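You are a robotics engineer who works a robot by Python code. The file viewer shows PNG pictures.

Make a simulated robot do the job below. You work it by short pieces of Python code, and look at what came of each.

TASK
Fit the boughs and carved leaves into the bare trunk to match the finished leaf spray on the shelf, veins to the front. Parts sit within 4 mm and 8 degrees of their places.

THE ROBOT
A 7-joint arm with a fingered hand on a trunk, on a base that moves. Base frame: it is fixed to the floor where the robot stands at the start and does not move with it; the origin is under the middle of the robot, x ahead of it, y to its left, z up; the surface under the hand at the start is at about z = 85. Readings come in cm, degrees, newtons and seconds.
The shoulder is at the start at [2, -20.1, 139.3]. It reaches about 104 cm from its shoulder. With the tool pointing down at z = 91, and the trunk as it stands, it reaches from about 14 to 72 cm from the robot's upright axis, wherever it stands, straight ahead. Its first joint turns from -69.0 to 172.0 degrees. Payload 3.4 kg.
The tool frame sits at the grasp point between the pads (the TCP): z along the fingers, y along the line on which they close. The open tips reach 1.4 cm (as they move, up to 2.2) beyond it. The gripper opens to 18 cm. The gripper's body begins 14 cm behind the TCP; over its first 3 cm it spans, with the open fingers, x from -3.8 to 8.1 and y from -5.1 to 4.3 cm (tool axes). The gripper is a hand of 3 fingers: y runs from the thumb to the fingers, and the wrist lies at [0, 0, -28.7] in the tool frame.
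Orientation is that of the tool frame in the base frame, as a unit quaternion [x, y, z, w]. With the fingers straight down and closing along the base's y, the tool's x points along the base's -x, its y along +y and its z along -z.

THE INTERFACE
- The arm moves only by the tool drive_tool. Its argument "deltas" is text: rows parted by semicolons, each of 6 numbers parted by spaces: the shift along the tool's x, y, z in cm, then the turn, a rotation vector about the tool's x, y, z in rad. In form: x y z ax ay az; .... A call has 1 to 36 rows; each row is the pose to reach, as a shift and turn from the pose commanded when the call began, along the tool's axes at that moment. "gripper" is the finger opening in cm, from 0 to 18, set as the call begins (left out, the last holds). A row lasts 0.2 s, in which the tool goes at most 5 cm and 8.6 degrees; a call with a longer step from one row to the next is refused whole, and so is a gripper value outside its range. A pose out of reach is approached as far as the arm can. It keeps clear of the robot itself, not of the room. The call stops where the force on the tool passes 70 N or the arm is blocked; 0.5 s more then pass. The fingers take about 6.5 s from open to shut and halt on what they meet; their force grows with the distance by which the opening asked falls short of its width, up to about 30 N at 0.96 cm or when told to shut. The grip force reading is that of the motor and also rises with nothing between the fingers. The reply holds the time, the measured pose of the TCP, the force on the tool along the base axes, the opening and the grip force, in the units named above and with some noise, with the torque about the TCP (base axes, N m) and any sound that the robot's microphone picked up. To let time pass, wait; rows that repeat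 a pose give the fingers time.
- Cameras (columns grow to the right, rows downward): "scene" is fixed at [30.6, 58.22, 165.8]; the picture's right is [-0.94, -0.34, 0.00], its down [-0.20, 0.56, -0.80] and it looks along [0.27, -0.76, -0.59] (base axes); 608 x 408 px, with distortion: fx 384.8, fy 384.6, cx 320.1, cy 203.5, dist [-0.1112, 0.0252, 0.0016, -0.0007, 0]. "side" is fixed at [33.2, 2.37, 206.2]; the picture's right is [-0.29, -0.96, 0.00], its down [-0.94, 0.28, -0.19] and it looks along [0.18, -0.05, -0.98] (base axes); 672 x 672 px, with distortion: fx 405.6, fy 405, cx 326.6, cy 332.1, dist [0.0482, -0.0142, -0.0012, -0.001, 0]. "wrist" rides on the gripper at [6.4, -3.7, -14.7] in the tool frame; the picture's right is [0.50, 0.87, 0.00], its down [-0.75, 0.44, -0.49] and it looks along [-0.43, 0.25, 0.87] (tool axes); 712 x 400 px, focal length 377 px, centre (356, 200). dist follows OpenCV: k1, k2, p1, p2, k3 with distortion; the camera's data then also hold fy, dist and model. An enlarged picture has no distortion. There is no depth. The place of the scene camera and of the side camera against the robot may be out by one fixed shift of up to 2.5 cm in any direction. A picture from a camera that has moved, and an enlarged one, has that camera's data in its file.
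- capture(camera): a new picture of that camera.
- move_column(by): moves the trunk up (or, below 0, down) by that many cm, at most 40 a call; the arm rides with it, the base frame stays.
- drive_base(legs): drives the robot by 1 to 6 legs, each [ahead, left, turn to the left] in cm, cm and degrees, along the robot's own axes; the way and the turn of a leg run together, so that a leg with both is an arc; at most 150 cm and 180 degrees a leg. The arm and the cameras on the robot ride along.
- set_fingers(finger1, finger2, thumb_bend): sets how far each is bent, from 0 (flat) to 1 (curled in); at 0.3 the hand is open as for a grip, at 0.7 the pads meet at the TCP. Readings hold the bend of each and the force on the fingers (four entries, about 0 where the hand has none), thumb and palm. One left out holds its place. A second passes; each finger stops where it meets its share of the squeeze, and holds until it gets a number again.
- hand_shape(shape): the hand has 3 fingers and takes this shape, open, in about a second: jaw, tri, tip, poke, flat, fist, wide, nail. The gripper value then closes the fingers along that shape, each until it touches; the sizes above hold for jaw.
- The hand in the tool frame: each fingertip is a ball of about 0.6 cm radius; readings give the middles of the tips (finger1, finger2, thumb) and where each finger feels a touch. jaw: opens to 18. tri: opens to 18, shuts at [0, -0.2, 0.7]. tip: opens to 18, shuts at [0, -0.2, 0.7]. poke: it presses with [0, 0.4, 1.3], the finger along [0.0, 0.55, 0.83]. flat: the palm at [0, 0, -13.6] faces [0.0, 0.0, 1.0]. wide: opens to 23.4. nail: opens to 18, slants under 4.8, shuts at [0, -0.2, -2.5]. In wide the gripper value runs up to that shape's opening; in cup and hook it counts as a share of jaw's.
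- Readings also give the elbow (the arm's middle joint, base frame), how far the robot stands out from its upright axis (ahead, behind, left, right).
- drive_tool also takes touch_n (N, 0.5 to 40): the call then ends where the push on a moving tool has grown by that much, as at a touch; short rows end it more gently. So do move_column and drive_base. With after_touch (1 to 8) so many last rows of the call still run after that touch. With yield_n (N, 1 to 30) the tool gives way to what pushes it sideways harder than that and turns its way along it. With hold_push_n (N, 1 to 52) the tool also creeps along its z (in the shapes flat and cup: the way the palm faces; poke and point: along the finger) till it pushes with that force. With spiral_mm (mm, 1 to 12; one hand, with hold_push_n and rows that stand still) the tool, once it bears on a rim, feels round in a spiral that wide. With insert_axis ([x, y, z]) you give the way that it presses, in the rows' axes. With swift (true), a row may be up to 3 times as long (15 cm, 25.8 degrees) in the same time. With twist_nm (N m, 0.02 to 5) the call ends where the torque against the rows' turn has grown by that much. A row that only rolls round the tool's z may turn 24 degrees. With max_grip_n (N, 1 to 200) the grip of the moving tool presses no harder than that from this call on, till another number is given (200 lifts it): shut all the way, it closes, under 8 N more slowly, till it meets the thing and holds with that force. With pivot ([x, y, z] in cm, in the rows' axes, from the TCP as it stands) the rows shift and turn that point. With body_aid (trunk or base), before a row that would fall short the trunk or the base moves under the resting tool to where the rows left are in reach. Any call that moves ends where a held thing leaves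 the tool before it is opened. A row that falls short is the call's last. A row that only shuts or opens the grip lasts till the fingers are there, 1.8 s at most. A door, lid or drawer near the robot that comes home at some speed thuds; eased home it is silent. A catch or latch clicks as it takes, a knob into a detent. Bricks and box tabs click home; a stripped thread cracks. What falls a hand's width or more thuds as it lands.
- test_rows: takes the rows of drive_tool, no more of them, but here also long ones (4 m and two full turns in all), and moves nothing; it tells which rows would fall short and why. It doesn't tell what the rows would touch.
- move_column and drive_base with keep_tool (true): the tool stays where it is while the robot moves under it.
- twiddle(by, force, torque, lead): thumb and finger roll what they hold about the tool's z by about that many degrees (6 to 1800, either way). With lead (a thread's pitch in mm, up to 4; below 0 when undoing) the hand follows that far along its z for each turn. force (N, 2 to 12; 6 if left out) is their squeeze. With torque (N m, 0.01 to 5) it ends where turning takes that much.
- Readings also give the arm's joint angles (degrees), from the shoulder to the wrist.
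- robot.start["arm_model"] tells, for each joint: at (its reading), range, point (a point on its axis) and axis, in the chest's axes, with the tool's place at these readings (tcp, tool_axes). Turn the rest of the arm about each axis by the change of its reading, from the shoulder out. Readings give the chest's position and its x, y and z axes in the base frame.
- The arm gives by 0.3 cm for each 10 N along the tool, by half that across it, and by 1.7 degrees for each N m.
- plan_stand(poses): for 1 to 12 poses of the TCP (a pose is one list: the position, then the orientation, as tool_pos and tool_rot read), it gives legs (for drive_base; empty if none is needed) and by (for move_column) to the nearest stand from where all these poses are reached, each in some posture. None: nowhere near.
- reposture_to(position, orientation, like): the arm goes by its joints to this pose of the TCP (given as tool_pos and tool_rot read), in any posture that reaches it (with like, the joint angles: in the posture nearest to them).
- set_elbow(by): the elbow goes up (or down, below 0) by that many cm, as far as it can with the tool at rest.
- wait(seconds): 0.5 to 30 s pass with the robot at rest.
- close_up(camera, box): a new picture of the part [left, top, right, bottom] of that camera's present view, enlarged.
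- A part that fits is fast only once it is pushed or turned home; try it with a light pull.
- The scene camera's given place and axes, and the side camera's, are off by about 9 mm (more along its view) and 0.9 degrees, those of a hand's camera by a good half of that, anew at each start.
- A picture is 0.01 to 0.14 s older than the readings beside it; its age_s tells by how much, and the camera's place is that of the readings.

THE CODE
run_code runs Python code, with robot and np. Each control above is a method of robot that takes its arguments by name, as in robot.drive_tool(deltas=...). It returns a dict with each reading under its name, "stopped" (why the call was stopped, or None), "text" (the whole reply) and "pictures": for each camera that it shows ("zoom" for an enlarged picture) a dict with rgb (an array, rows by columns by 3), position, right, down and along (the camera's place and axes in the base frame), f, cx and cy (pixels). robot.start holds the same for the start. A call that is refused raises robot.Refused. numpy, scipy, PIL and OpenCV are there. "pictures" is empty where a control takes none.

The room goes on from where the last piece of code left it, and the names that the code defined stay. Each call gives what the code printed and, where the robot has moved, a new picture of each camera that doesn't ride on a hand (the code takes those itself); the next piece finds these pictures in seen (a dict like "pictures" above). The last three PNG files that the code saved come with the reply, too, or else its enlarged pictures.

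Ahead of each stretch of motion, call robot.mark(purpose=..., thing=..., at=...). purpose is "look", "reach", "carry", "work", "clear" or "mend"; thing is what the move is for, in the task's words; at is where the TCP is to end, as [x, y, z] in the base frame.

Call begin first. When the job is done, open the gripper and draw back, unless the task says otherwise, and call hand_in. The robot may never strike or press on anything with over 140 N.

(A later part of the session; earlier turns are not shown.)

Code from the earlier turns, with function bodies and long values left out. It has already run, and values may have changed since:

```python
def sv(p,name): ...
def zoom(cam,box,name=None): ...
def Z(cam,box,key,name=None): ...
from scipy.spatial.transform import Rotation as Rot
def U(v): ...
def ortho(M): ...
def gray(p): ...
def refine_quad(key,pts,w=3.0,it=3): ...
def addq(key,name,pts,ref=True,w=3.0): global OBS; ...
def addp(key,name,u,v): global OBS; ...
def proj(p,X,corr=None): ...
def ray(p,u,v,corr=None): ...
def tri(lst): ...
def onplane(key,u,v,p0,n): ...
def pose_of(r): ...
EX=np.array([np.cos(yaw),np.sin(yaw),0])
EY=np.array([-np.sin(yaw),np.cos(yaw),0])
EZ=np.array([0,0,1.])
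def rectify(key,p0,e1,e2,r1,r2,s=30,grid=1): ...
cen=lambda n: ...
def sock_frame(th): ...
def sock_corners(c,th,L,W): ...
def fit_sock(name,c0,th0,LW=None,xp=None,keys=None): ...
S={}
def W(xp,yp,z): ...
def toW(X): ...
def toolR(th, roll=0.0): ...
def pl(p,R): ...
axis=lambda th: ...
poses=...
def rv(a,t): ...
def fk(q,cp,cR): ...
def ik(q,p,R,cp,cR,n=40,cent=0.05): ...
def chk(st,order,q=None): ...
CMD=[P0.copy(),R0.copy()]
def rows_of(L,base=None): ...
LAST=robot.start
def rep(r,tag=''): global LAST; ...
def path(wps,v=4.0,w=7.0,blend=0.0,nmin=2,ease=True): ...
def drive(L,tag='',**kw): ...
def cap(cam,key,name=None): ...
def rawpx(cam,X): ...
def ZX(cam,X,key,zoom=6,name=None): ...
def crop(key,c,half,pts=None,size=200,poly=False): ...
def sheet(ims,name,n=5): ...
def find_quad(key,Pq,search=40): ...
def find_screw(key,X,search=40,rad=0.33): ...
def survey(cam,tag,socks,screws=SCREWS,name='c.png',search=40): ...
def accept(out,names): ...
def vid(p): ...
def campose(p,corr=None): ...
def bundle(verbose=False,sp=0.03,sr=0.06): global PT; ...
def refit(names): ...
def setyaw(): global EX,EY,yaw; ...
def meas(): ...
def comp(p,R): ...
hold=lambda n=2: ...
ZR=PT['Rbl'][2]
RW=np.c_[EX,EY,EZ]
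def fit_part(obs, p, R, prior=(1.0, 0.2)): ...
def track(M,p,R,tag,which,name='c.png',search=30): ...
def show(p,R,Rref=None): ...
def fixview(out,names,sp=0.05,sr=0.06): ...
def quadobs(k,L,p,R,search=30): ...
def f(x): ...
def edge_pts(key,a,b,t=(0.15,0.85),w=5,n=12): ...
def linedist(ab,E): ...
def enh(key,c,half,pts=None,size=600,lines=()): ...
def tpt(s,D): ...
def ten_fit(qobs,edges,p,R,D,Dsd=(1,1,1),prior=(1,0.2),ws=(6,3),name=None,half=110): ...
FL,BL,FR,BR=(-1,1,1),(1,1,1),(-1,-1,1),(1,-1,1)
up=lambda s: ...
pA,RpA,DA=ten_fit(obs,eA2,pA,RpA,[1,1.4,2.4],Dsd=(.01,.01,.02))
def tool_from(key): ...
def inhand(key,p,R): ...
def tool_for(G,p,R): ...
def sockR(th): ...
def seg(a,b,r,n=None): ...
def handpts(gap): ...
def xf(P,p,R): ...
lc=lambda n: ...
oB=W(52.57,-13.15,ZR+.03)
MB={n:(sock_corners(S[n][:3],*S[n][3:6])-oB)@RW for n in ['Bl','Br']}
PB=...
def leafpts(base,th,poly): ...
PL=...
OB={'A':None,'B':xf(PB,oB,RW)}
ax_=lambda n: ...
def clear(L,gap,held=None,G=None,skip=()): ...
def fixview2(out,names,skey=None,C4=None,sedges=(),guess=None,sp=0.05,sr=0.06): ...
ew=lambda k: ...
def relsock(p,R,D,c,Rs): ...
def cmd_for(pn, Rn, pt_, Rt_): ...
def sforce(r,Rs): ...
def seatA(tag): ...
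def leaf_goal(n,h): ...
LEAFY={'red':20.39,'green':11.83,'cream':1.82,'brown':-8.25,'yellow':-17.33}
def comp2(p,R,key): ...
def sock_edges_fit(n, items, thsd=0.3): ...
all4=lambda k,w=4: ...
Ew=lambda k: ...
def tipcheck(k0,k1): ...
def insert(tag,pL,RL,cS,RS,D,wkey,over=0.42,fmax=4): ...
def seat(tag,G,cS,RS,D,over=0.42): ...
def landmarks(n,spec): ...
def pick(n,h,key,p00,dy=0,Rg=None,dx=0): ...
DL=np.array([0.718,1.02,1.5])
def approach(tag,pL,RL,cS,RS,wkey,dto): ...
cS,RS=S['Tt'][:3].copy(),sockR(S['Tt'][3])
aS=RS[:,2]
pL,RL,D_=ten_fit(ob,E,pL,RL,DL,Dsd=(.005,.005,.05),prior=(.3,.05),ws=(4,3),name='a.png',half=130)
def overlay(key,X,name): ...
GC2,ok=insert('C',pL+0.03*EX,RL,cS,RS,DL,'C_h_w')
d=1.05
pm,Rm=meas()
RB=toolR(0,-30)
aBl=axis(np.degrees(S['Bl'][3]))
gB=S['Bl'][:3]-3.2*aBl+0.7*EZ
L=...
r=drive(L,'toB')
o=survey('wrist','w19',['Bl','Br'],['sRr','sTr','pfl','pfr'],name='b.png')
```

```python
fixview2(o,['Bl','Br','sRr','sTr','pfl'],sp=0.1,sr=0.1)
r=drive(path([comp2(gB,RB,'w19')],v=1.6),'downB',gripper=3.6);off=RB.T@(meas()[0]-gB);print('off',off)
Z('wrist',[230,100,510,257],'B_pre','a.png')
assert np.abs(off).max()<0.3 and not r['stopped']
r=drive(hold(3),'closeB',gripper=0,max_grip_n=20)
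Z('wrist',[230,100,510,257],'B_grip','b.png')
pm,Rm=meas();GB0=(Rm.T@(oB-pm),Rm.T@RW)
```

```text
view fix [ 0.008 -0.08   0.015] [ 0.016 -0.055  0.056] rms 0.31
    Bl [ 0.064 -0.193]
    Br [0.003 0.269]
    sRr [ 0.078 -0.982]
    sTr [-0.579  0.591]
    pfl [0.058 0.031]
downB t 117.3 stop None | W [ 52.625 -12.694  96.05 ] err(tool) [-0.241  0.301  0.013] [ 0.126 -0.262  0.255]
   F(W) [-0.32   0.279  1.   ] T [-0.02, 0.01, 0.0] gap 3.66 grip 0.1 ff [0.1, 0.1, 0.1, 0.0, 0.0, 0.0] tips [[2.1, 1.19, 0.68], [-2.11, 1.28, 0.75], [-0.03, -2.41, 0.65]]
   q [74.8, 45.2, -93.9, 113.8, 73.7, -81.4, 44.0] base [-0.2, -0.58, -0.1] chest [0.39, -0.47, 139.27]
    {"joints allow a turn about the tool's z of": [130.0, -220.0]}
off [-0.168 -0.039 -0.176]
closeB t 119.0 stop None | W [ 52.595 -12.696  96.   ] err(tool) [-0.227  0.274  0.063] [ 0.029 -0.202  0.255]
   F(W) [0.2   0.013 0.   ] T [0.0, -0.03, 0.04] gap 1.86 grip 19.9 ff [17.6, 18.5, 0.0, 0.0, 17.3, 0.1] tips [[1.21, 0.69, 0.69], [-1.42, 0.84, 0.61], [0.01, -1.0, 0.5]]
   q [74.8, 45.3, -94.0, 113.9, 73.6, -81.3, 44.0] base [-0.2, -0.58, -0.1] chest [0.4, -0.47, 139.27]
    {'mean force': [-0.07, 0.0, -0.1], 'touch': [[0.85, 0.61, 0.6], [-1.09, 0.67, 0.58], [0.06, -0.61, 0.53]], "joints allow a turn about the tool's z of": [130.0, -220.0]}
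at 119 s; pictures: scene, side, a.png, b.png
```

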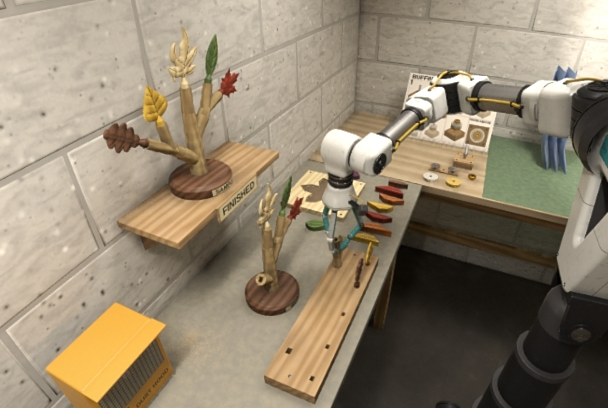

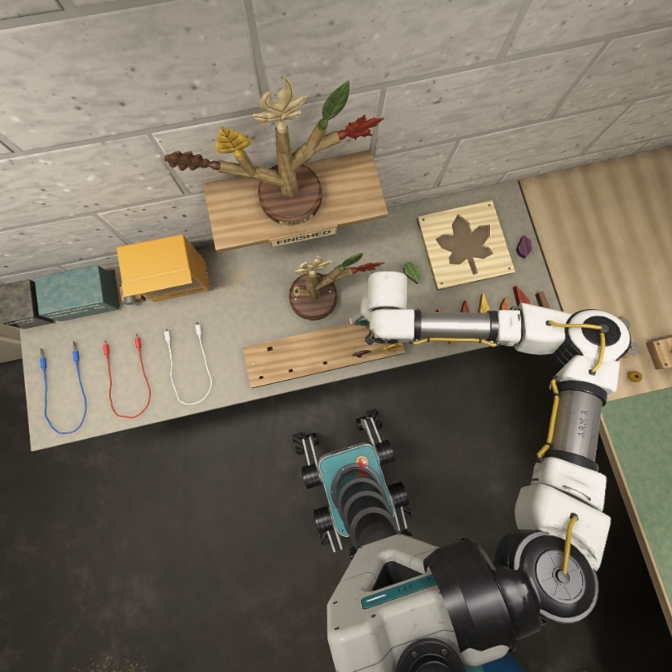

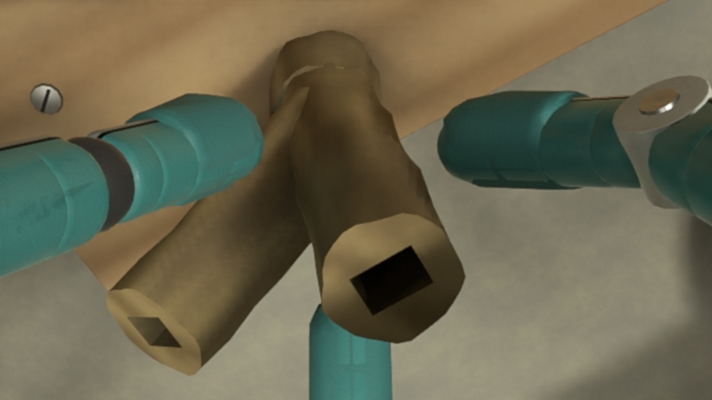

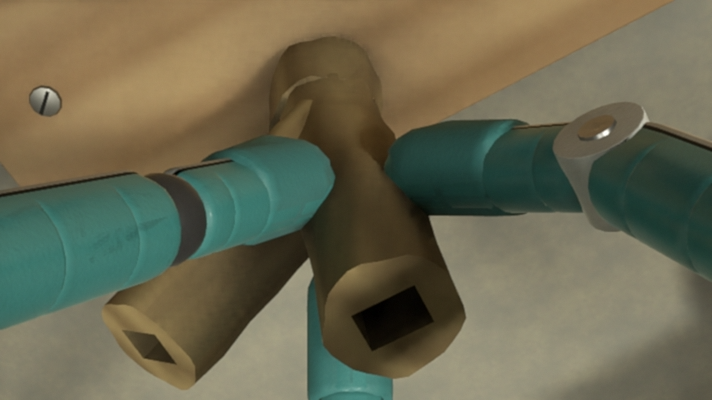

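```python
pB,RpB=fit_part([('B_grip',MB['Bl'],[(434,321),(373,351),(351,316),(414,285)]),('B_grip',MB['Br'].mean(0),[(150,347)])],oB,RW,prior=(0.1,0.2));show(pB,RpB)
pm,Rm=meas();GB0=(Rm.T@(pB-pm),Rm.T@RpB)
cS,RS=S['Tl'][:3].copy(),sockR(S['Tl'][3]);aS=RS[:,2]
robot.mark(purpose='carry',thing='left bough to the left socket of the trunk',at=[float(v) for v in tool_for(GB0,cS,RS)[0]])
u=U(EZ+RpB[:,2])
L=[(CMD[0]+d*u+e*EY,CMD[1]) for d,e in [(0.3,0),(0.9,0),(1.7,0),(2.5,0),(3.4,0),(4.6,0.1),(6.2,0.4),(7.8,0.9),(9.1,1.5),(9.8,1.9),(10,2)]]
clear(L,1.9,PB,GB0,skip=['B'])
r=drive(L,'liftB');OB['B']=None
pm,Rm=meas();pB,RpB=pm+Rm@GB0[0],Rm@GB0[1]
o=survey('wrist','w20',[],['sRr','sTl','sTr','pfl'],name='x.png')
ZX('wrist',pB-1*EZ,'B_l_w',6,'a.png');ZX('scene',pB-1*EZ,'B_l_s',8,'b.png');Z('wrist',[230,100,510,257],'B_lift','c.png')
```

```text
fit rms px 0.26 sd [0.077 0.06  0.058] [0.269 0.477 0.28 ]
 pose W [ 52.565 -13.175  88.45 ] rot [ 0.988  2.313 -2.688]
11 rows; clear: {('hand', 'yellow'): (3.4, 0), ('part', 'table'): (0.7, 0), ('part', 'rack'): (-0.7, 0)}
liftB t 121.8 stop None | W [ 52.883 -10.732 105.94 ] err(tool) [-0.225  0.378  0.121] [ 0.126 -0.262  0.255]
   F(W) [-0.413  0.173 -0.3  ] T [0.0, -0.02, 0.01] gap 1.86 grip 20.1 ff [19.3, 20.2, 0.0, 0.0, 15.6, 0.0] tips [[1.1, 0.86, 0.57], [-1.42, 0.84, 0.61], [0.01, -1.0, 0.5]]
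   q [83.1, 44.3, -88.5, 117.1, 83.7, -89.6, 46.5] base [-0.2, -0.58, -0.1] chest [0.4, -0.46, 139.31]
    {'touch': [[0.81, 0.76, 0.63], [-1.07, 0.68, 0.59], [0.04, -0.78, 0.61]], "joints allow a turn about the tool's z of": [120.0, -210.0]}
w20_sRr score 0.15 shift [5.423 8.502]
w20_sTl score 0.12 shift [5.87  5.821]
w20_sTr score 0.00 shift [ 14.699 -26.082]
w20_pfl score 0.06 shift [-4.704  5.409]
at 122 s; pictures: scene, side, a.png, b.png, c.png
```

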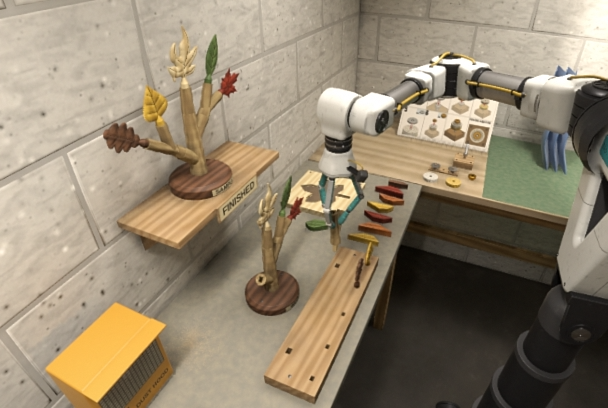

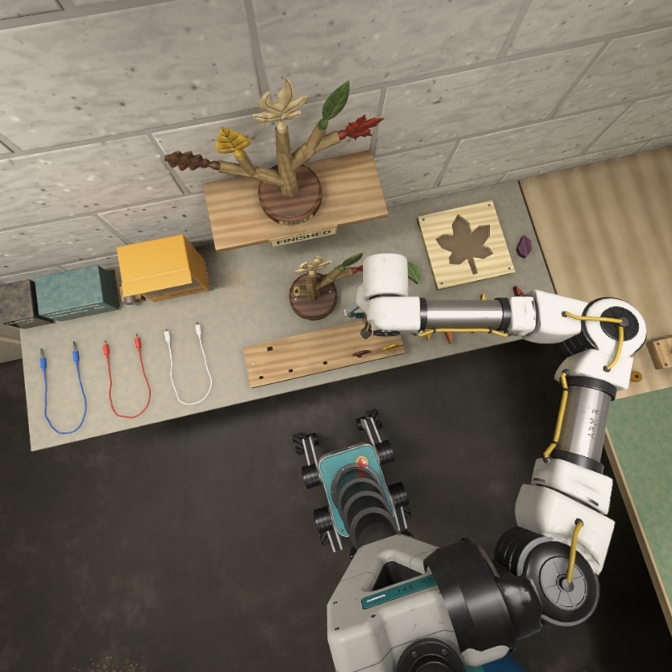

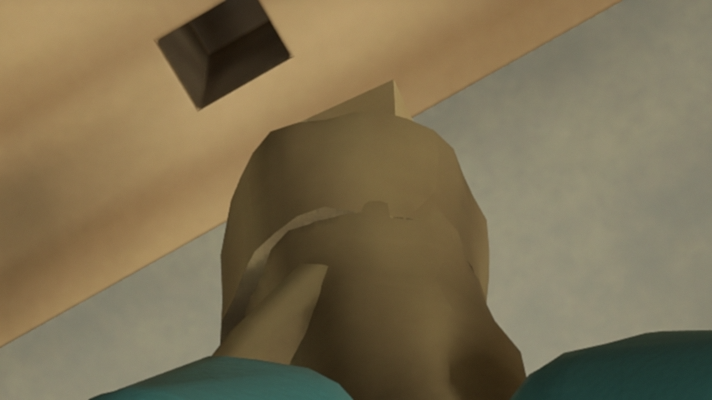

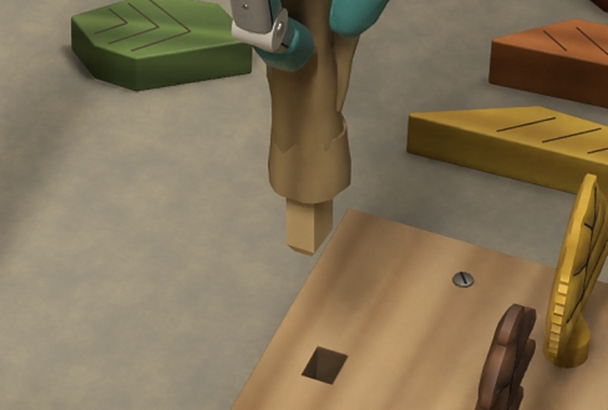

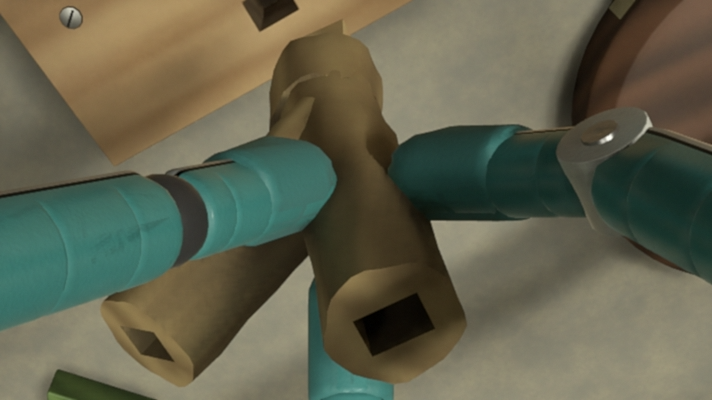

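```python
fixview2(o,['sRr','sTl'],sp=0.1,sr=0.1)
hq=refine_quad('B_l_s',[(302,375),(317,346),(348,354),(333,383)]);H=np.array([toW(onplane('B_l_s',*q,[0,0,ZR+.03],EZ)) for q in hq]);print(H.mean(0),toW(oB))
oB=W(52.572,H.mean(0)[1],ZR+.03);MB={n:(sock_corners(S[n][:3],*S[n][3:6])-oB)@RW for n in ['Bl','Br']}
pB,RpB=fit_part([('B_lift',MB['Bl'],[(435,328),(372,357),(353,321),(417,292)]),('B_lift',MB['Br'].mean(0),[(147,344)]),('B_l_w',[tpt(FL,DA)],[(392,80)]),('B_l_s',[tpt(FL,DA),tpt(BL,DA)],[(315,251),(288,245)])],pB,RpB)
ZX('wrist',pB+RpB@MB['Bl'].mean(0),'Bl_l',5);ZX('wrist',pB+RpB@MB['Br'].mean(0),'Bl_r')
ob=[quadobs('Bl_l',MB['Bl'],pB,RpB),quadobs('Bl_r',MB['Br'],pB,RpB)]
EwB=lambda k:[(k,FL,FR,(.08,.6)),(k,FL,up(FL),(.08,.3))]
E=EwB('B_l_w')+[('B_l_s',FL,up(FL),(.1,.65)),('B_l_s',BL,up(BL),(.1,.6)),('B_l_s',FR,up(FR),(.05,.35)),('B_l_s',FL,BL,(.2,.8))]
pB,RpB,DB=ten_fit(ob,E,pB,RpB,DA,Dsd=(.005,.005,.05),prior=(.3,.05),ws=(4,3),name='a.png',half=130);show(pB,RpB)
GB1=inhand('B_l_w',pB,RpB);print(GB1)
thBr=np.degrees(S['Tl'][3]+S['Bl'][3]);thY=np.degrees(S['Tl'][3]+S['Br'][3]);cBr=cS+RS@MB['Bl'].mean(0);cY=cS+RS@MB['Br'].mean(0);print(thBr,thY,toW(cBr),toW(cY))
poses['hB']=tool_for(GB1,cS+6*aS,RS);poses['iB']=tool_for(GB1,cS,RS)
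poses['gBr']=(leaf_goal('brown',4.7),toolR(-8));poses['iBr']=(cBr+5.4*axis(thBr),toolR(thBr-8));poses['hBr']=(cBr+13.5*axis(thBr),toolR(thBr-8))
poses['gY']=(leaf_goal('yellow',4),toolR(0));poses['iY']=(cY+4.7*axis(thY),toolR(thY));poses['hY']=(cY+12*axis(thY),toolR(thY))
for st in [(6,30,0,0),(8,34,0,0),(4,36,0,0)]: chk(st,['hB','iB','gBr','iBr','hBr','gY','iY','hY'],np.array(LAST['joint angles']))
clear([poses['hB'],poses['iB']],3.8)
Z('scene',[110,195,230,275],'t','b.png')
```

```text
view fix [-0.051 -0.082  0.002] [ 0.043 -0.05   0.039] rms 0.4
    sRr [-0.034 -0.452]
    sTl [-0.129  0.213]
[ 52.598 -13.296  88.295] [ 52.57  -13.15   88.295]
 fit rms px 0.75 sd [0.01  0.008 0.027] [0.041 0.064 0.166]
Bl_l score 44 [-0.389  0.465] 0.5
Bl_r score 50 [ 0.52  -1.461] 0.9
D [1.01  1.408 2.435] sd [0.006 0.006 0.011] [0.031 0.043 0.065] [0.005 0.005 0.02 ]
   B_l_w (-1, 1, 1) (-1, -1, 1) -0.01 0.02
   B_l_w (-1, 1, 1) (-1, 1, 0) -0.06 0.16
   B_l_s (-1, 1, 1) (-1, 1, 0) 0.02 0.04
   B_l_s (1, 1, 1) (1, 1, 0) -0.02 0.05
   B_l_s (-1, -1, 1) (-1, -1, 0) 0.14 0.02
   B_l_s (-1, 1, 1) (1, 1, 1) -0.77 1.53
   Bl_l [ 0.2  0.5 -0.2 -0.3 -0.3 -0.5  0.3  0.3]
   Bl_r [-0.2 -0.4  0.   0.4  0.8  0.8 -0.2 -0.6]
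 pose W [ 52.673 -11.246  98.533] rot [ 1.959  2.611 -4.52 ]
(array([-0.37 , -0.303,  7.437]), array([[-0.567,  0.822, -0.055],
       [ 0.822,  0.569,  0.019],
       [ 0.047, -0.034, -0.998]]))
54.51318125287972 10.421968138994364 [ 65.612  13.492 101.019] [ 65.609   8.944 103.073]
(6, 30, 0, 0)
   hB [  87.   10. -115.   80.   76. -111.   39.] err 0.00 elbow [ 46.   6. 136.] wrist [ 66.  33. 122.]
   iB [  83.   15. -116.   82.   70. -109.   38.] err 0.00 elbow [ 45.   2. 133.] wrist [ 66.  29. 118.]
   gBr [ 61.  86. -88. 122.  80. -63.  40.] err 0.00 elbow [ 13. -28. 137.] wrist [ 44. -15. 122.]
   iBr [  84.    9. -108.   76.   74. -114.   71.] err 0.00 elbow [ 46.   7. 135.] wrist [ 68.  34. 124.]
   hBr [  90.    0. -111.   69.   83. -115.   71.] err 0.00 elbow [ 47.  13. 138.] wrist [ 69.  41. 129.]
   gY [ 66.  88. -95. 116.  76. -65.  35.] err 0.00 elbow [ 12. -28. 138.] wrist [ 44. -20. 122.]
   iY [ 83.  42. -86.  98.  79. -99.  60.] err 0.00 elbow [ 39. -14. 136.] wrist [ 66.  11. 136.]
   hY [  94.   41.  -90.   98.   88. -100.   61.] err 0.00 elbow [ 39. -13. 142.] wrist [ 67.  12. 143.]
(8, 34, 0, 0)
   hB [  88.   17. -116.   89.   75. -111.   42.] err 0.00 elbow [ 48.   5. 137.] wrist [ 66.  33. 122.]
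   iB [  84.   22. -117.   90.   69. -108.   40.] err 0.00 elbow [ 47.   2. 134.] wrist [ 66.  29. 118.]
   gBr [ 61.  90. -89. 121.  82. -61.  34.] err 0.00 elbow [ 13. -25. 138.] wrist [ 44. -15. 122.]
   iBr [  85.   17. -109.   86.   75. -114.   74.] err 0.00 elbow [ 48.   6. 135.] wrist [ 68.  34. 124.]
   hBr [  93.    7. -113.   81.   85. -113.   75.] err 0.00 elbow [ 49.  12. 140.] wrist [ 69.  41. 129.]
   gY [ 67.  92. -97. 114.  78. -63.  29.] err 0.00 elbow [ 12. -25. 139.] wrist [ 44. -20. 122.]
   iY [ 81.  48. -85. 103.  79. -99.  58.] err 0.00 elbow [ 38. -13. 136.] wrist [ 66.  11. 136.]
   hY [  93.   47.  -89.  103.   87. -101.   59.] err 0.00 elbow [ 39. -12. 141.] wrist [ 67.  12. 143.]
(4, 36, 0, 0)
   hB [  86.   17. -114.   80.   70. -110.   34.] err 0.00 elbow [ 44.   8. 136.] wrist [ 66.  33. 122.]
   iB [  81.   21. -113.   80.   63. -108.   32.] err 0.00 elbow [ 42.   5. 132.] wrist [ 66.  29. 118.]
   gBr [ 59.  86. -84. 112.  86. -64.  29.] err 0.00 elbow [ 11. -22. 137.] wrist [ 44. -15. 122.]
   iBr [  81.   16. -104.   76.   67. -114.   64.] err 0.00 elbow [ 43.   8. 133.] wrist [ 68.  34. 124.]
   hBr [  89.    7. -109.   71.   78. -114.   66.] err 0.00 elbow [ 45.  14. 138.] wrist [ 69.  41. 129.]
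   gY [ 65.  87. -92. 105.  81. -65.  24.] err 0.00 elbow [ 11. -22. 137.] wrist [ 44. -20. 122.]
   iY [ 81.  45. -84.  93.  77. -98.  51.] err 0.00 elbow [ 35.  -9. 135.] wrist [ 66.  11. 136.]
   hY [  92.   44.  -88.   93.   85. -101.   52.] err 0.00 elbow [ 36.  -9. 141.] wrist [ 67.  12. 143.]
2 rows; clear: {('hand', 'shelf'): (3.1, 0)}
at 122 s; pictures: a.png, b.png
```

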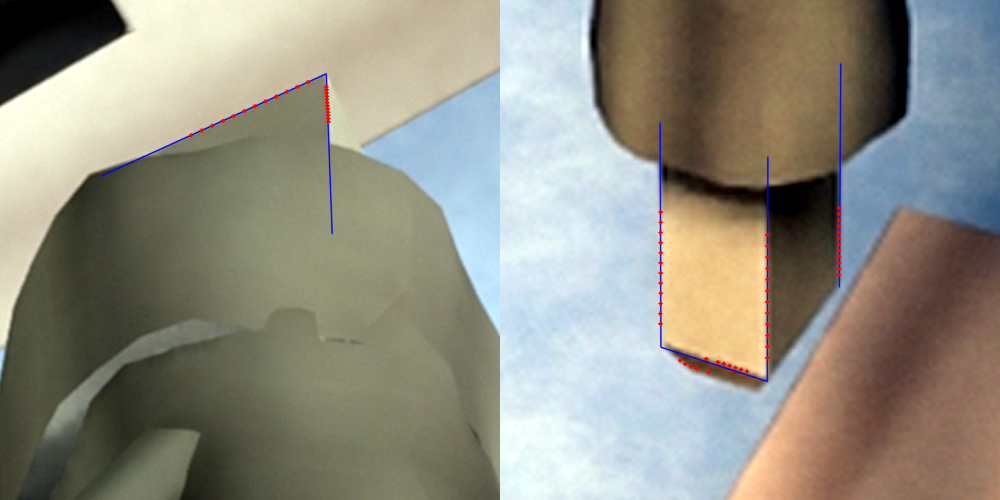

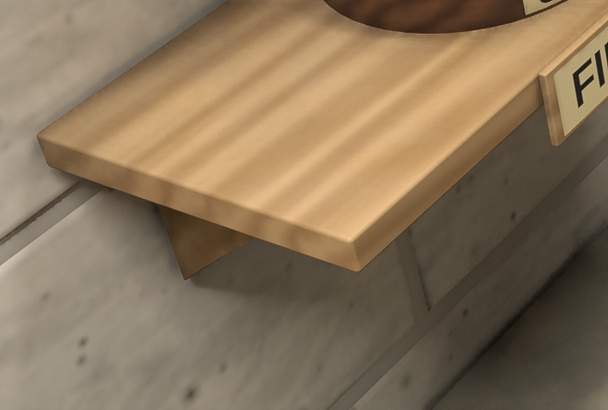

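```python
pm,Rm=meas();clear([(pm+s*np.array([6,31,0]),Rm) for s in np.linspace(0,1,20)],1.9,PB,GB1)
off_=(CMD[0]-pm,CMD[1]@Rm.T)
r=robot.drive_base(legs=[[6,31,0]])
pm,Rm=pose_of(r);CMD[0],CMD[1]=pm+off_[0],ortho(off_[1]@Rm);rep(r,'base')
cap('wrist','w21','a.png')
o=survey('wrist','w21',['Tl'],['sRl','sTl','sTr','sRr'],name='b.png',search=70)
```

```text
20 rows; clear: {('hand', 'cream'): (3.9, 11)}
base t 124.5 stop None | W [ 56.759  20.63  106.08 ] err(tool) [-0.223  0.38   0.121] [ 0.124 -0.263  0.255]
   F(W) [-0.991 -0.167  0.7  ] T [-0.04, -0.02, 0.0] gap 1.77 grip 20.1 ff [20.3, 20.9, 0.0, 0.0, 14.6, 0.0] tips [[1.12, 0.83, 0.71], [-1.42, 0.84, 0.61], [0.01, -1.04, 0.61]]
   q [83.1, 44.2, -88.5, 117.0, 83.7, -89.6, 46.5] base [6.04, 31.51, -0.3] chest [6.58, 30.69, 139.4]
    {'touch': [[0.79, 0.74, 0.6], [-1.07, 0.69, 0.57], [-0.02, -0.62, 0.54]]}
w21_Tl score 84 shift [-5.714  4.706] shape 0.4
w21_sTl score 0.02 shift [56.641 21.299]
w21_sTr score 0.10 shift [-4.386  2.922]
at 125 s; pictures: scene, side, a.png, b.png
```

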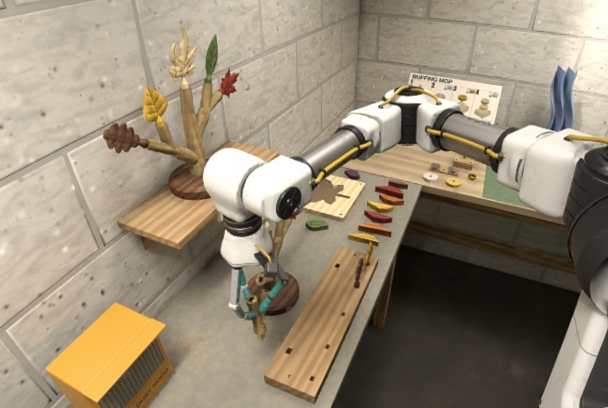

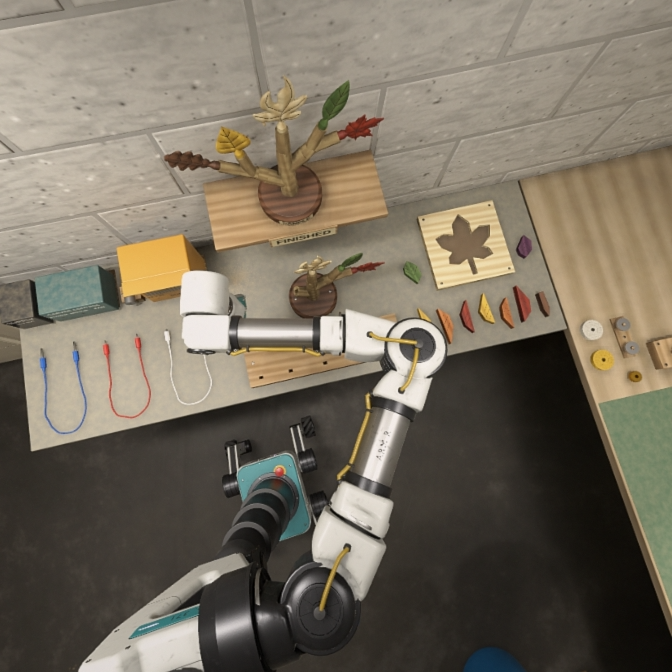

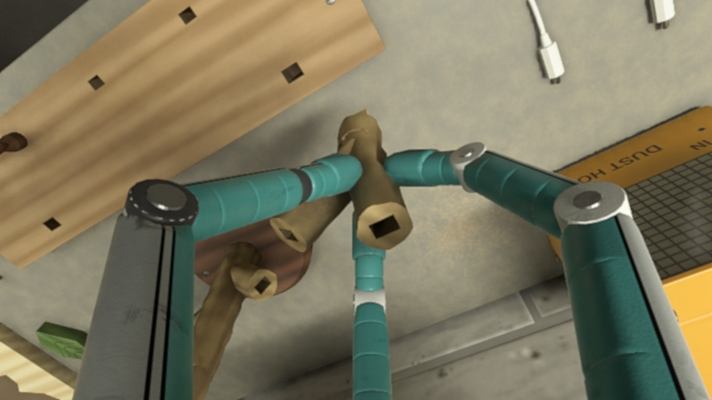

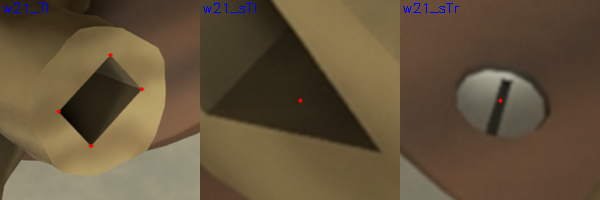

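```python
fixview2(o,['Tl','sTr'],sp=0.1,sr=0.1)
def wristB(tag,G,extraE=(),extraQ=(),name='a.png'):
    ZX('wrist',meas()[0],tag+'_0');pt,Rt=tool_from(tag+'_0');p,R=pt+Rt@G[0],Rt@G[1]
    ZX('wrist',p+R@MB['Bl'].mean(0),tag+'_l',5);ZX('wrist',p+R@MB['Br'].mean(0),tag+'_r');ZX('wrist',p-2*R[:,2],tag+'_w')
    ob=[quadobs(tag+'_l',MB['Bl'],p,R,45),quadobs(tag+'_r',MB['Br'],p,R,45)];p,R=fit_part(ob,p,R,prior=(.3,.03))
    p,R,_=ten_fit(ob+list(extraQ),EwB(tag+'_w')+list(extraE),p,R,DB,Dsd=(.002,)*3,prior=(.3,.05),ws=(7,3),name=name,half=130)
    return p,R,ob
pB,RpB,_=wristB('B2',GB1);GB2=inhand('B2_w',pB,RpB);print(GB2[0]-GB1[0],np.degrees(Rot.from_matrix(GB1[1].T@GB2[1]).as_rotvec()))
h1=tool_for(GB2,cS+6.2*aS,RS);h0=tool_for(GB2,cS+3.8*aS,RS)
L=path([comp(*h1),comp(*h0)],v=2.0,w=5,blend=1.5)
clear(L,1.9,PB,GB2);t=robot.test_rows(deltas=rows_of(L+[comp(*tool_for(GB2,cS-0.6*aS,RS))]))['text'];print(t)
```

```text
view fix [ 0.066 -0.057  0.021] [ 0.013  0.013 -0.022] rms 0.28
    Tl [ 0.135 -0.166]
    sTr [-0.426  0.61 ]
B2_l score 84 [-2.038 -3.53 ] 0.8
B2_r score 51 [ 3.704 -0.836] 1.1
 fit rms px 0.31 sd [0.042 0.034 0.034] [0.139 0.249 0.155]
D [1.01  1.408 2.435] sd [0.005 0.005 0.011] [0.025 0.029 0.061] [0.002 0.002 0.002]
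   B2_w (-1, 1, 1) (-1, -1, 1) 0.03 0.01
   B2_w (-1, 1, 1) (-1, 1, 0) -0.06 0.16
   B2_l [ 0.3  0.6 -0.3 -0.2 -0.3 -0.6  0.2  0.2]
   B2_r [-0.1 -0.3 -0.1  0.3  0.6  0.7 -0.1 -0.6]
[-0.005  0.117  0.015] [ 0.363 -0.704  0.43 ]
14 rows; clear: {('hand', 'shelf'): (3.6, 10), ('part', 'trunk'): (0.9, 13)}
every row is in reach
fingertips at the last pose, as now bent (base frame): [[65.8, 6.6, 97.7], [67.2, 5.3, 99.4], [64.9, 5.5, 99.2]]
at 125 s; pictures: scene, side, a.png
```

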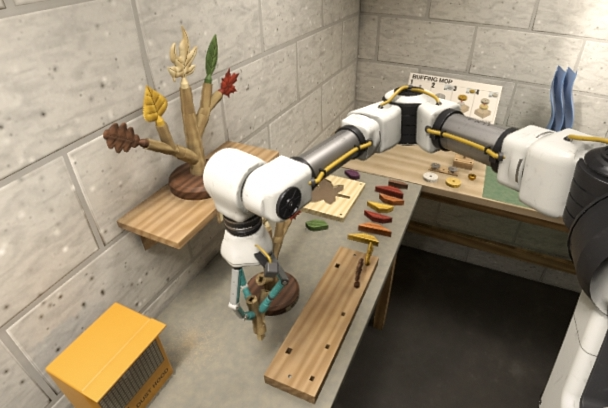

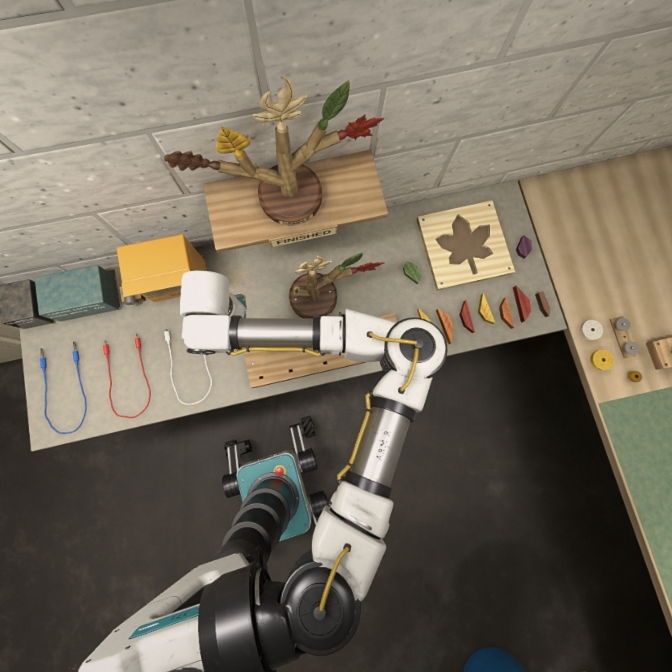

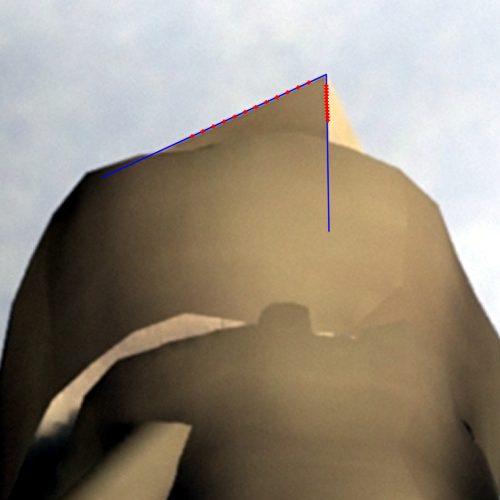

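```python
r=drive(L+[L[-1]],'carryB')
pm,Rm=meas();pB,RpB=pm+Rm@GB2[0],Rm@GB2[1];relsock(pB,RpB,DB,cS,RS)
o=survey('wrist','w22',[],['sTl','sTr','sRr','pfl','pbl','pfr','pbr'],name='x.png')
ZX('wrist',cS+1.0*aS,'B_h_w',6,'a.png');ZX('side',cS+3*aS,'B_h_d',10,'b.png');ZX('scene',cS+3*aS,'B_h_s',8,'c.png')
```

```text
carryB t 127.8 stop None | W [ 65.063  14.025 102.06 ] err(tool) [-0.041  0.217  0.157] [ 0.176 -0.486  0.095]
   F(W) [ 0.539 -0.565  0.2  ] T [0.0, -0.02, -0.01] gap 1.65 grip 19.4 ff [20.2, 20.8, 0.1, 0.1, 13.2, 0.1] tips [[1.05, 0.79, 0.62], [-1.42, 0.84, 0.61], [0.01, -1.04, 0.61]]
   q [89.5, 11.6, -121.5, 82.8, 78.4, -107.1, 40.9] base [6.07, 31.01, -0.3] chest [6.66, 30.84, 139.34]
    {'touch': [[0.73, 0.77, 0.69], [-1.08, 0.7, 0.56], [-0.03, -0.73, 0.6]], "joints allow a turn about the tool's z of": [130.0, -210.0]}
 tip in socket frame [-0.178 -0.041  1.299] base [-0.191 -0.032  3.734] rot [-0.207 -0.306  0.08 ]
w22_sTl score 0.11 shift [1.1   5.339]
w22_sTr score 0.01 shift [-47.786 -11.702]
w22_pfl score 0.08 shift [6.531 2.886]
w22_pbl score 0.04 shift [-11.825  10.4  ]
w22_pfr score 0.04 shift [7.905 2.516]
w22_pbr score 0.02 shift [-13.412 -16.736]
at 128 s; pictures: scene, side, a.png, b.png, c.png
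```

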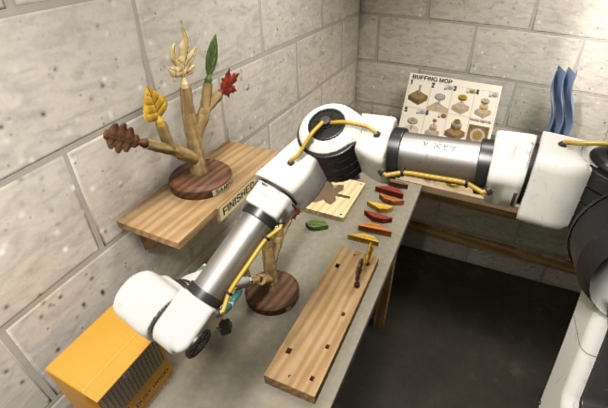

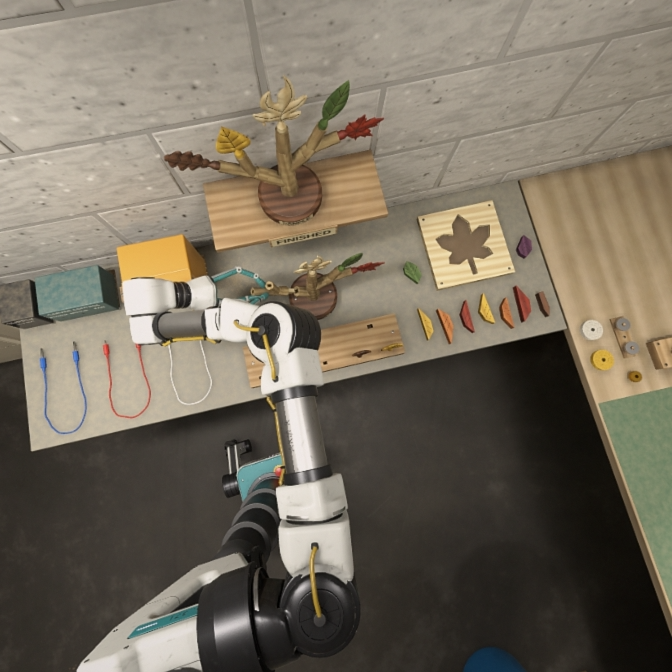

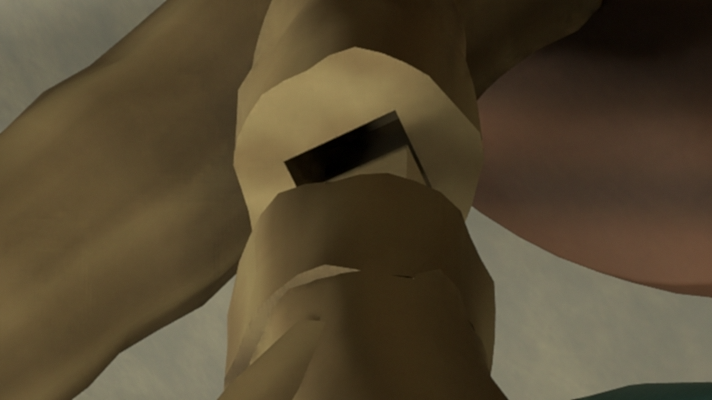

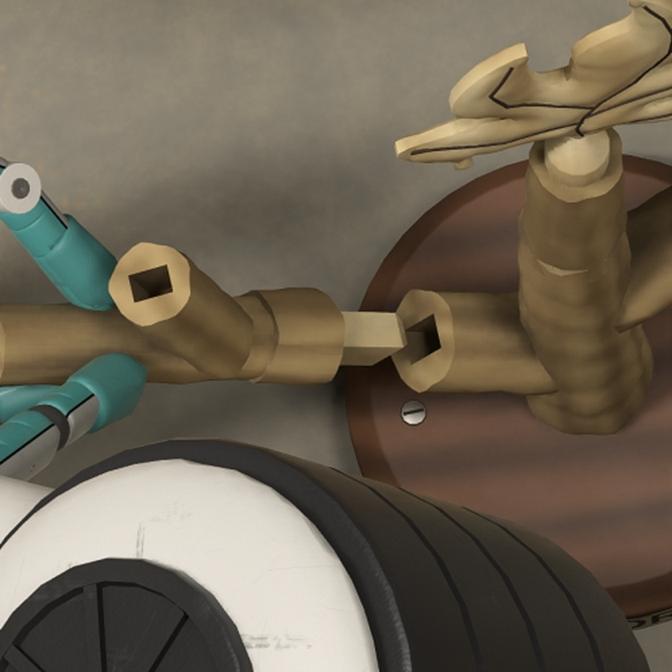

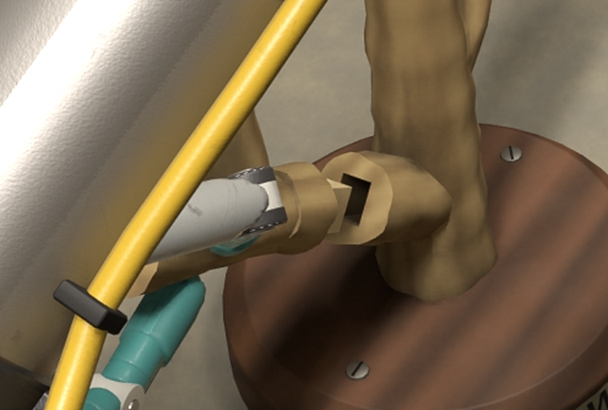

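```python
C=sock_corners(cS,*S['Tl'][3:6]);print(proj('B_h_w',C))
fixview2(o,['sTl','pfl'],'B_h_w',C,[(3,2,(.1,.9)),(3,0,(.05,.4)),(2,1,(.05,.25))],(3,(395,110)),sp=0.15,sr=0.15)
pB,RpB,ob=wristB('B3',GB2);relsock(pB,RpB,DB,cS,RS)
ob.append(quadobs('B_h_d',MB['Br'],pB,RpB))
E=EwB('B3_w')+[('B_h_d',c,up(c),(.1,.55)) for c in (FL,FR,BR)]
pB,RpB,_=ten_fit(ob,E,pB,RpB,DB,Dsd=(.002,)*3,prior=(.3,.05),ws=(4,3),name='a.png',half=130);relsock(pB,RpB,DB,cS,RS)
```

```text
[[429.994 181.256]
 [319.991 230.994]
 [281.939 155.813]
 [393.508 104.109]]
view fix [ 0.053 -0.045 -0.072] [ 0.001 -0.148 -0.031] rms 0.21
   sock edge 3 2 0.05 0.11
   sock edge 3 0 -0.02 0.05
   sock edge 2 1 0.02 0.05
    sTl [-0.052  0.276]
    pfl [-0.538  0.12 ]
B3_l score 107 [-11.676  -5.319] 0.7
B3_r score 94 [-1.582 -8.216] 1.7
 fit rms px 0.25 sd [0.043 0.047 0.005] [0.136 0.247 0.153]
D [1.01  1.408 2.435] sd [0.005 0.011 0.005] [0.027 0.028 0.059] [0.002 0.002 0.002]
   B3_w (-1, 1, 1) (-1, -1, 1) 0.03 0.32
   B3_w (-1, 1, 1) (-1, 1, 0) -0.15 0.99
   B3_l [ 0.3  0.5 -0.3 -0.1 -0.5 -0.6  0.3  0.2]
   B3_r [ 0.1 -0.2 -0.1  0.4  0.2  0.4  0.  -0.7]
 tip in socket frame [0.032 0.124 1.236] base [-0.024  0.084  3.671] rot [ 0.951 -1.318  0.224]
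B_h_d score 113 [ 1.913 -1.399] 0.4
D [1.01  1.408 2.435] sd [0.004 0.008 0.005] [0.028 0.03  0.061] [0.002 0.002 0.002]
   B3_w (-1, 1, 1) (-1, -1, 1) 0.48 0.38
   B3_w (-1, 1, 1) (-1, 1, 0) -0.11 1.03
   B_h_d (-1, 1, 1) (-1, 1, 0) 0.60 0.48
   B_h_d (-1, -1, 1) (-1, -1, 0) 0.45 0.09
   B_h_d (1, -1, 1) (1, -1, 0) 0.21 0.11
   B3_l [-0.4  0.9 -0.7  0.1 -0.8 -0.2 -0.3  0.7]
   B3_r [ 0.5 -0.5  0.4  0.   0.8  0.2  0.5 -0.8]
   B_h_d [-0.8  1.  -1.5  0.9 -1.3  0.7 -0.8  0.7]
 tip in socket frame [0.033 0.124 1.216] base [-0.02   0.082  3.651] rot [ 0.994 -1.254  0.229]
at 128 s; pictures: a.png
```

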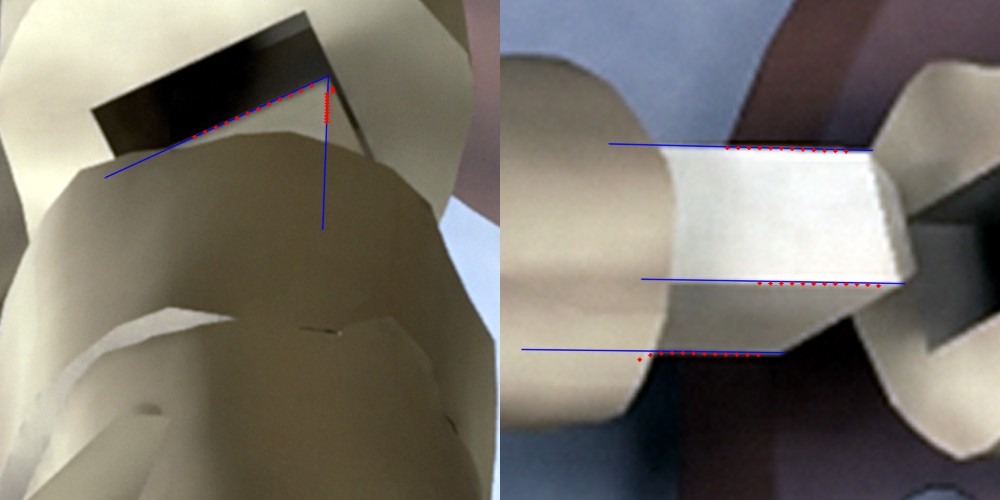

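```python
GB3,ok=insert('B',pB,RpB,cS,RS,DB,'B3_w',fmax=6)
ZX('side',cS+3*aS,'t1',10,'a.png');ZX('wrist',cS+1.0*aS,'t2',6,'b.png')
```

```text
insB t 131.5 stop None | W [ 65.407  11.903 100.08 ] err(tool) [-0.125  0.352  0.202] [ 0.477 -0.202  0.143]
   F(W) [ 0.093  0.107 -0.4  ] T [0.01, 0.0, -0.04] gap 1.65 grip 20.6 ff [20.5, 20.8, 0.0, 0.0, 12.3, 0.0] tips [[1.05, 0.79, 0.62], [-1.42, 0.84, 0.61], [-0.03, -1.09, 0.59]]
   q [87.4, 12.3, -122.5, 80.1, 77.2, -106.1, 39.4] base [6.07, 31.02, -0.3] chest [6.62, 30.85, 139.34]
    {'touch': [[0.78, 0.71, 0.58], [-1.13, 0.68, 0.64], [-0.03, -0.74, 0.72]], "joints allow a turn about the tool's z of": [130.0, -210.0]}
   F(socket) [ 0.093  0.368 -0.189] T [ 0.01   0.03  -0.026]
 tip in socket frame [ 0.039  0.029 -1.645] base [0.054 0.028 0.79 ] rot [0.018 0.338 0.08 ]
at 132 s; pictures: scene, side, a.png, b.png
```

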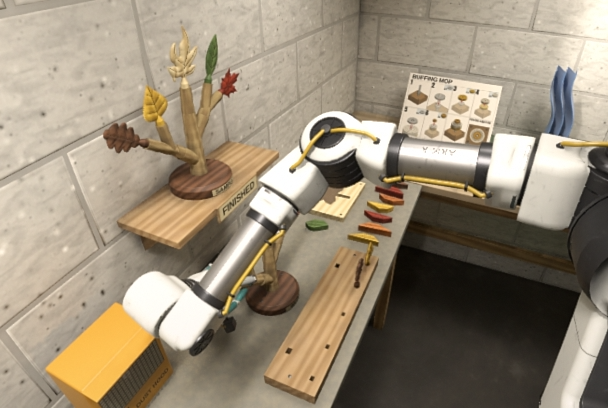

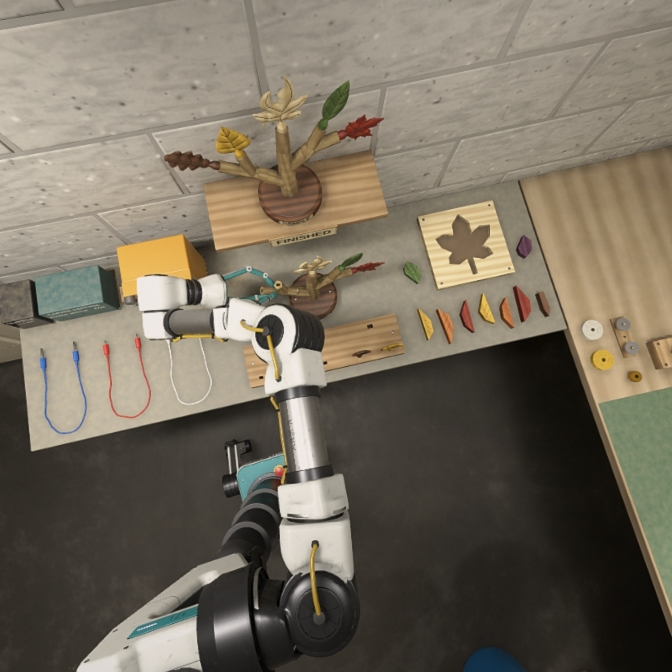

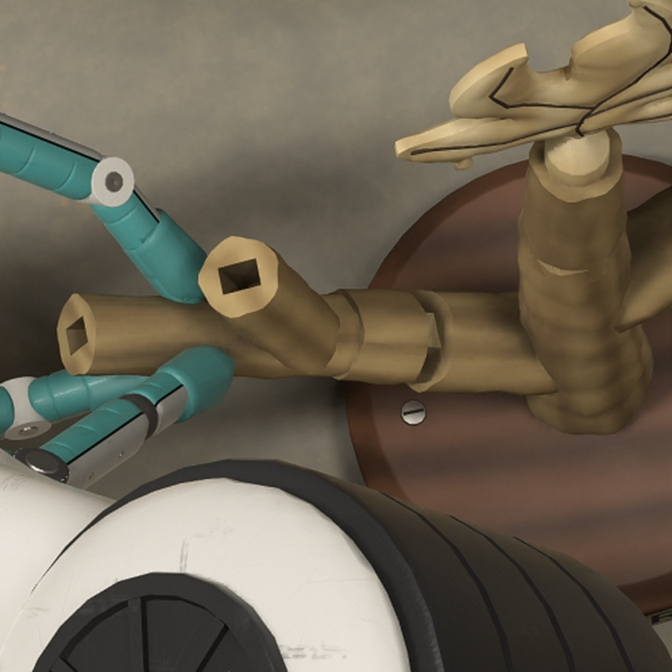

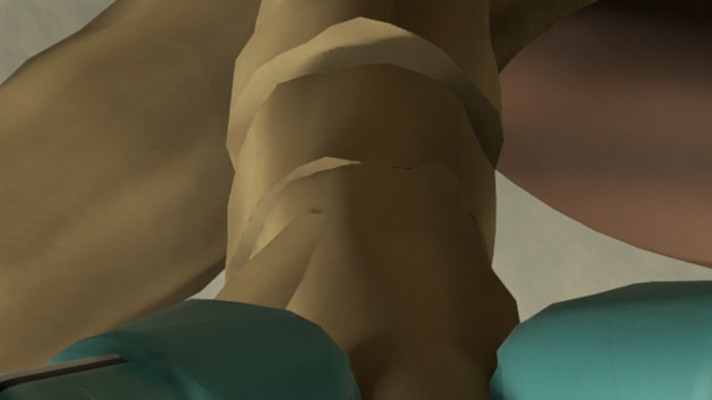

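```python
robot.mark(purpose='work',thing='press the left bough home',at=[float(v) for v in tool_for(GB3,cS,RS)[0]])
d=1.3
r=drive([(CMD[0]-x*aS,CMD[1]) for x in list(np.linspace(0,d,7)[1:])+[d,d]],'seatB');sforce(r,RS)
pm,Rm=meas();relsock(pm+Rm@GB3[0],Rm@GB3[1],DB,cS,RS)
ZX('side',cS+3*aS,'t1',10,'a.png')
assert (RS.T@np.array(r['mean force']))[2]>2.5 and not r['stopped']
robot.mark(purpose='clear',thing='left bough',at=[float(v) for v in meas()[0]+6*axis(thBr)])
OB['B']=xf(PB,cS,RS)
r=drive([(CMD[0]+0.25*aS,CMD[1])]*3,'relB',gripper=4.2)
o=survey('wrist','w23',[],['sTl','pfl','pfr'],name='x.png');fixview2(o,list(o),sp=0.1,sr=0.1)
pB,RpB=track(MB,cS,RS,'Bs',[('wrist','Bl'),('wrist','Br'),('side','Bl'),('side','Br')],'b.png',search=40);relsock(pB,RpB,DB,cS,RS)
ZX('side',cS+4*aS,'t1',9,'a.png')
```

```text
seatB t 133.2 stop None | W [65.383 11.22  99.58 ] err(tool) [-0.207  0.277 -0.251] [ 0.078 -0.391  0.179]
   F(W) [-0.23   4.896  4.9  ] T [0.01, 0.03, 0.02] gap 1.71 grip 20.1 ff [21.1, 21.9, 0.0, 0.1, 13.1, 0.1] tips [[1.05, 0.79, 0.62], [-1.42, 0.84, 0.61], [-0.03, -1.09, 0.59]]
   q [87.7, 12.8, -123.9, 80.7, 77.3, -104.8, 39.7] base [6.07, 31.03, -0.3] chest [6.48, 31.11, 139.26]
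    {'mean force': [-0.32, 4.91, 4.02], 'touch': [[0.85, 0.69, 0.6], [-1.11, 0.69, 0.64], [0.0, -0.67, 0.7]], "joints allow a turn about the tool's z of": [130.0, -210.0]}
   F(socket) [-0.65   0.278  6.314] T [0.008 0.006 0.036]
 tip in socket frame [ 0.091 -0.045 -2.486] base [ 0.087 -0.049 -0.051] rot [ 0.085 -0.1    0.07 ]
relB t 134.6 stop None | W [65.36  11.108 99.43 ] err(tool) [-0.141  0.286  0.18 ] [ 0.129 -0.302  0.135]
   F(W) [0.599 0.04  0.3  ] T [0.0, -0.02, 0.0] gap 4.24 grip 0.0 ff [0.0, 0.1, 0.0, 0.0, 0.0, 0.0] tips [[2.45, 1.33, 0.69], [-2.41, 1.44, 0.74], [0.02, -2.73, 0.77]]
   q [87.7, 12.7, -123.8, 80.6, 77.4, -104.9, 39.7] base [6.07, 31.01, -0.3] chest [6.6, 30.83, 139.31]
    {'mean force': [-0.67, 0.48, 0.69], "joints allow a turn about the tool's z of": [130.0, -210.0]}
w23_sTl score 0.11 shift [ 5.903 -5.661]
w23_pfl score 0.08 shift [ 1.891 -4.829]
w23_pfr score 0.05 shift [ 2.311 -4.179]
view fix [-0.042  0.029  0.025] [-0.06  -0.019 -0.033] rms 0.29
    sTl [-0.142 -0.091]
    pfl [0.402 0.366]
    pfr [-0.391  0.017]
Bs_wrBl score 115 shift [10.193  1.654] shape 1.3
Bs_wrBr score 108 shift [8.846 3.462] shape 0.8
Bs_siBl score 49 shift [ 1.064 -1.426] shape 0.3
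Bs_siBr score 102 shift [ 0.864 -1.51 ] shape 0.2
 fit rms px 0.36 sd [0.037 0.014 0.005] [0.058 0.225 0.105]
 tip in socket frame [-0.038 -0.063 -2.512] base [-0.012 -0.045 -0.077] rot [-0.414  0.62   0.146]
at 135 s; pictures: scene, side, x.png, b.png, a.png
```

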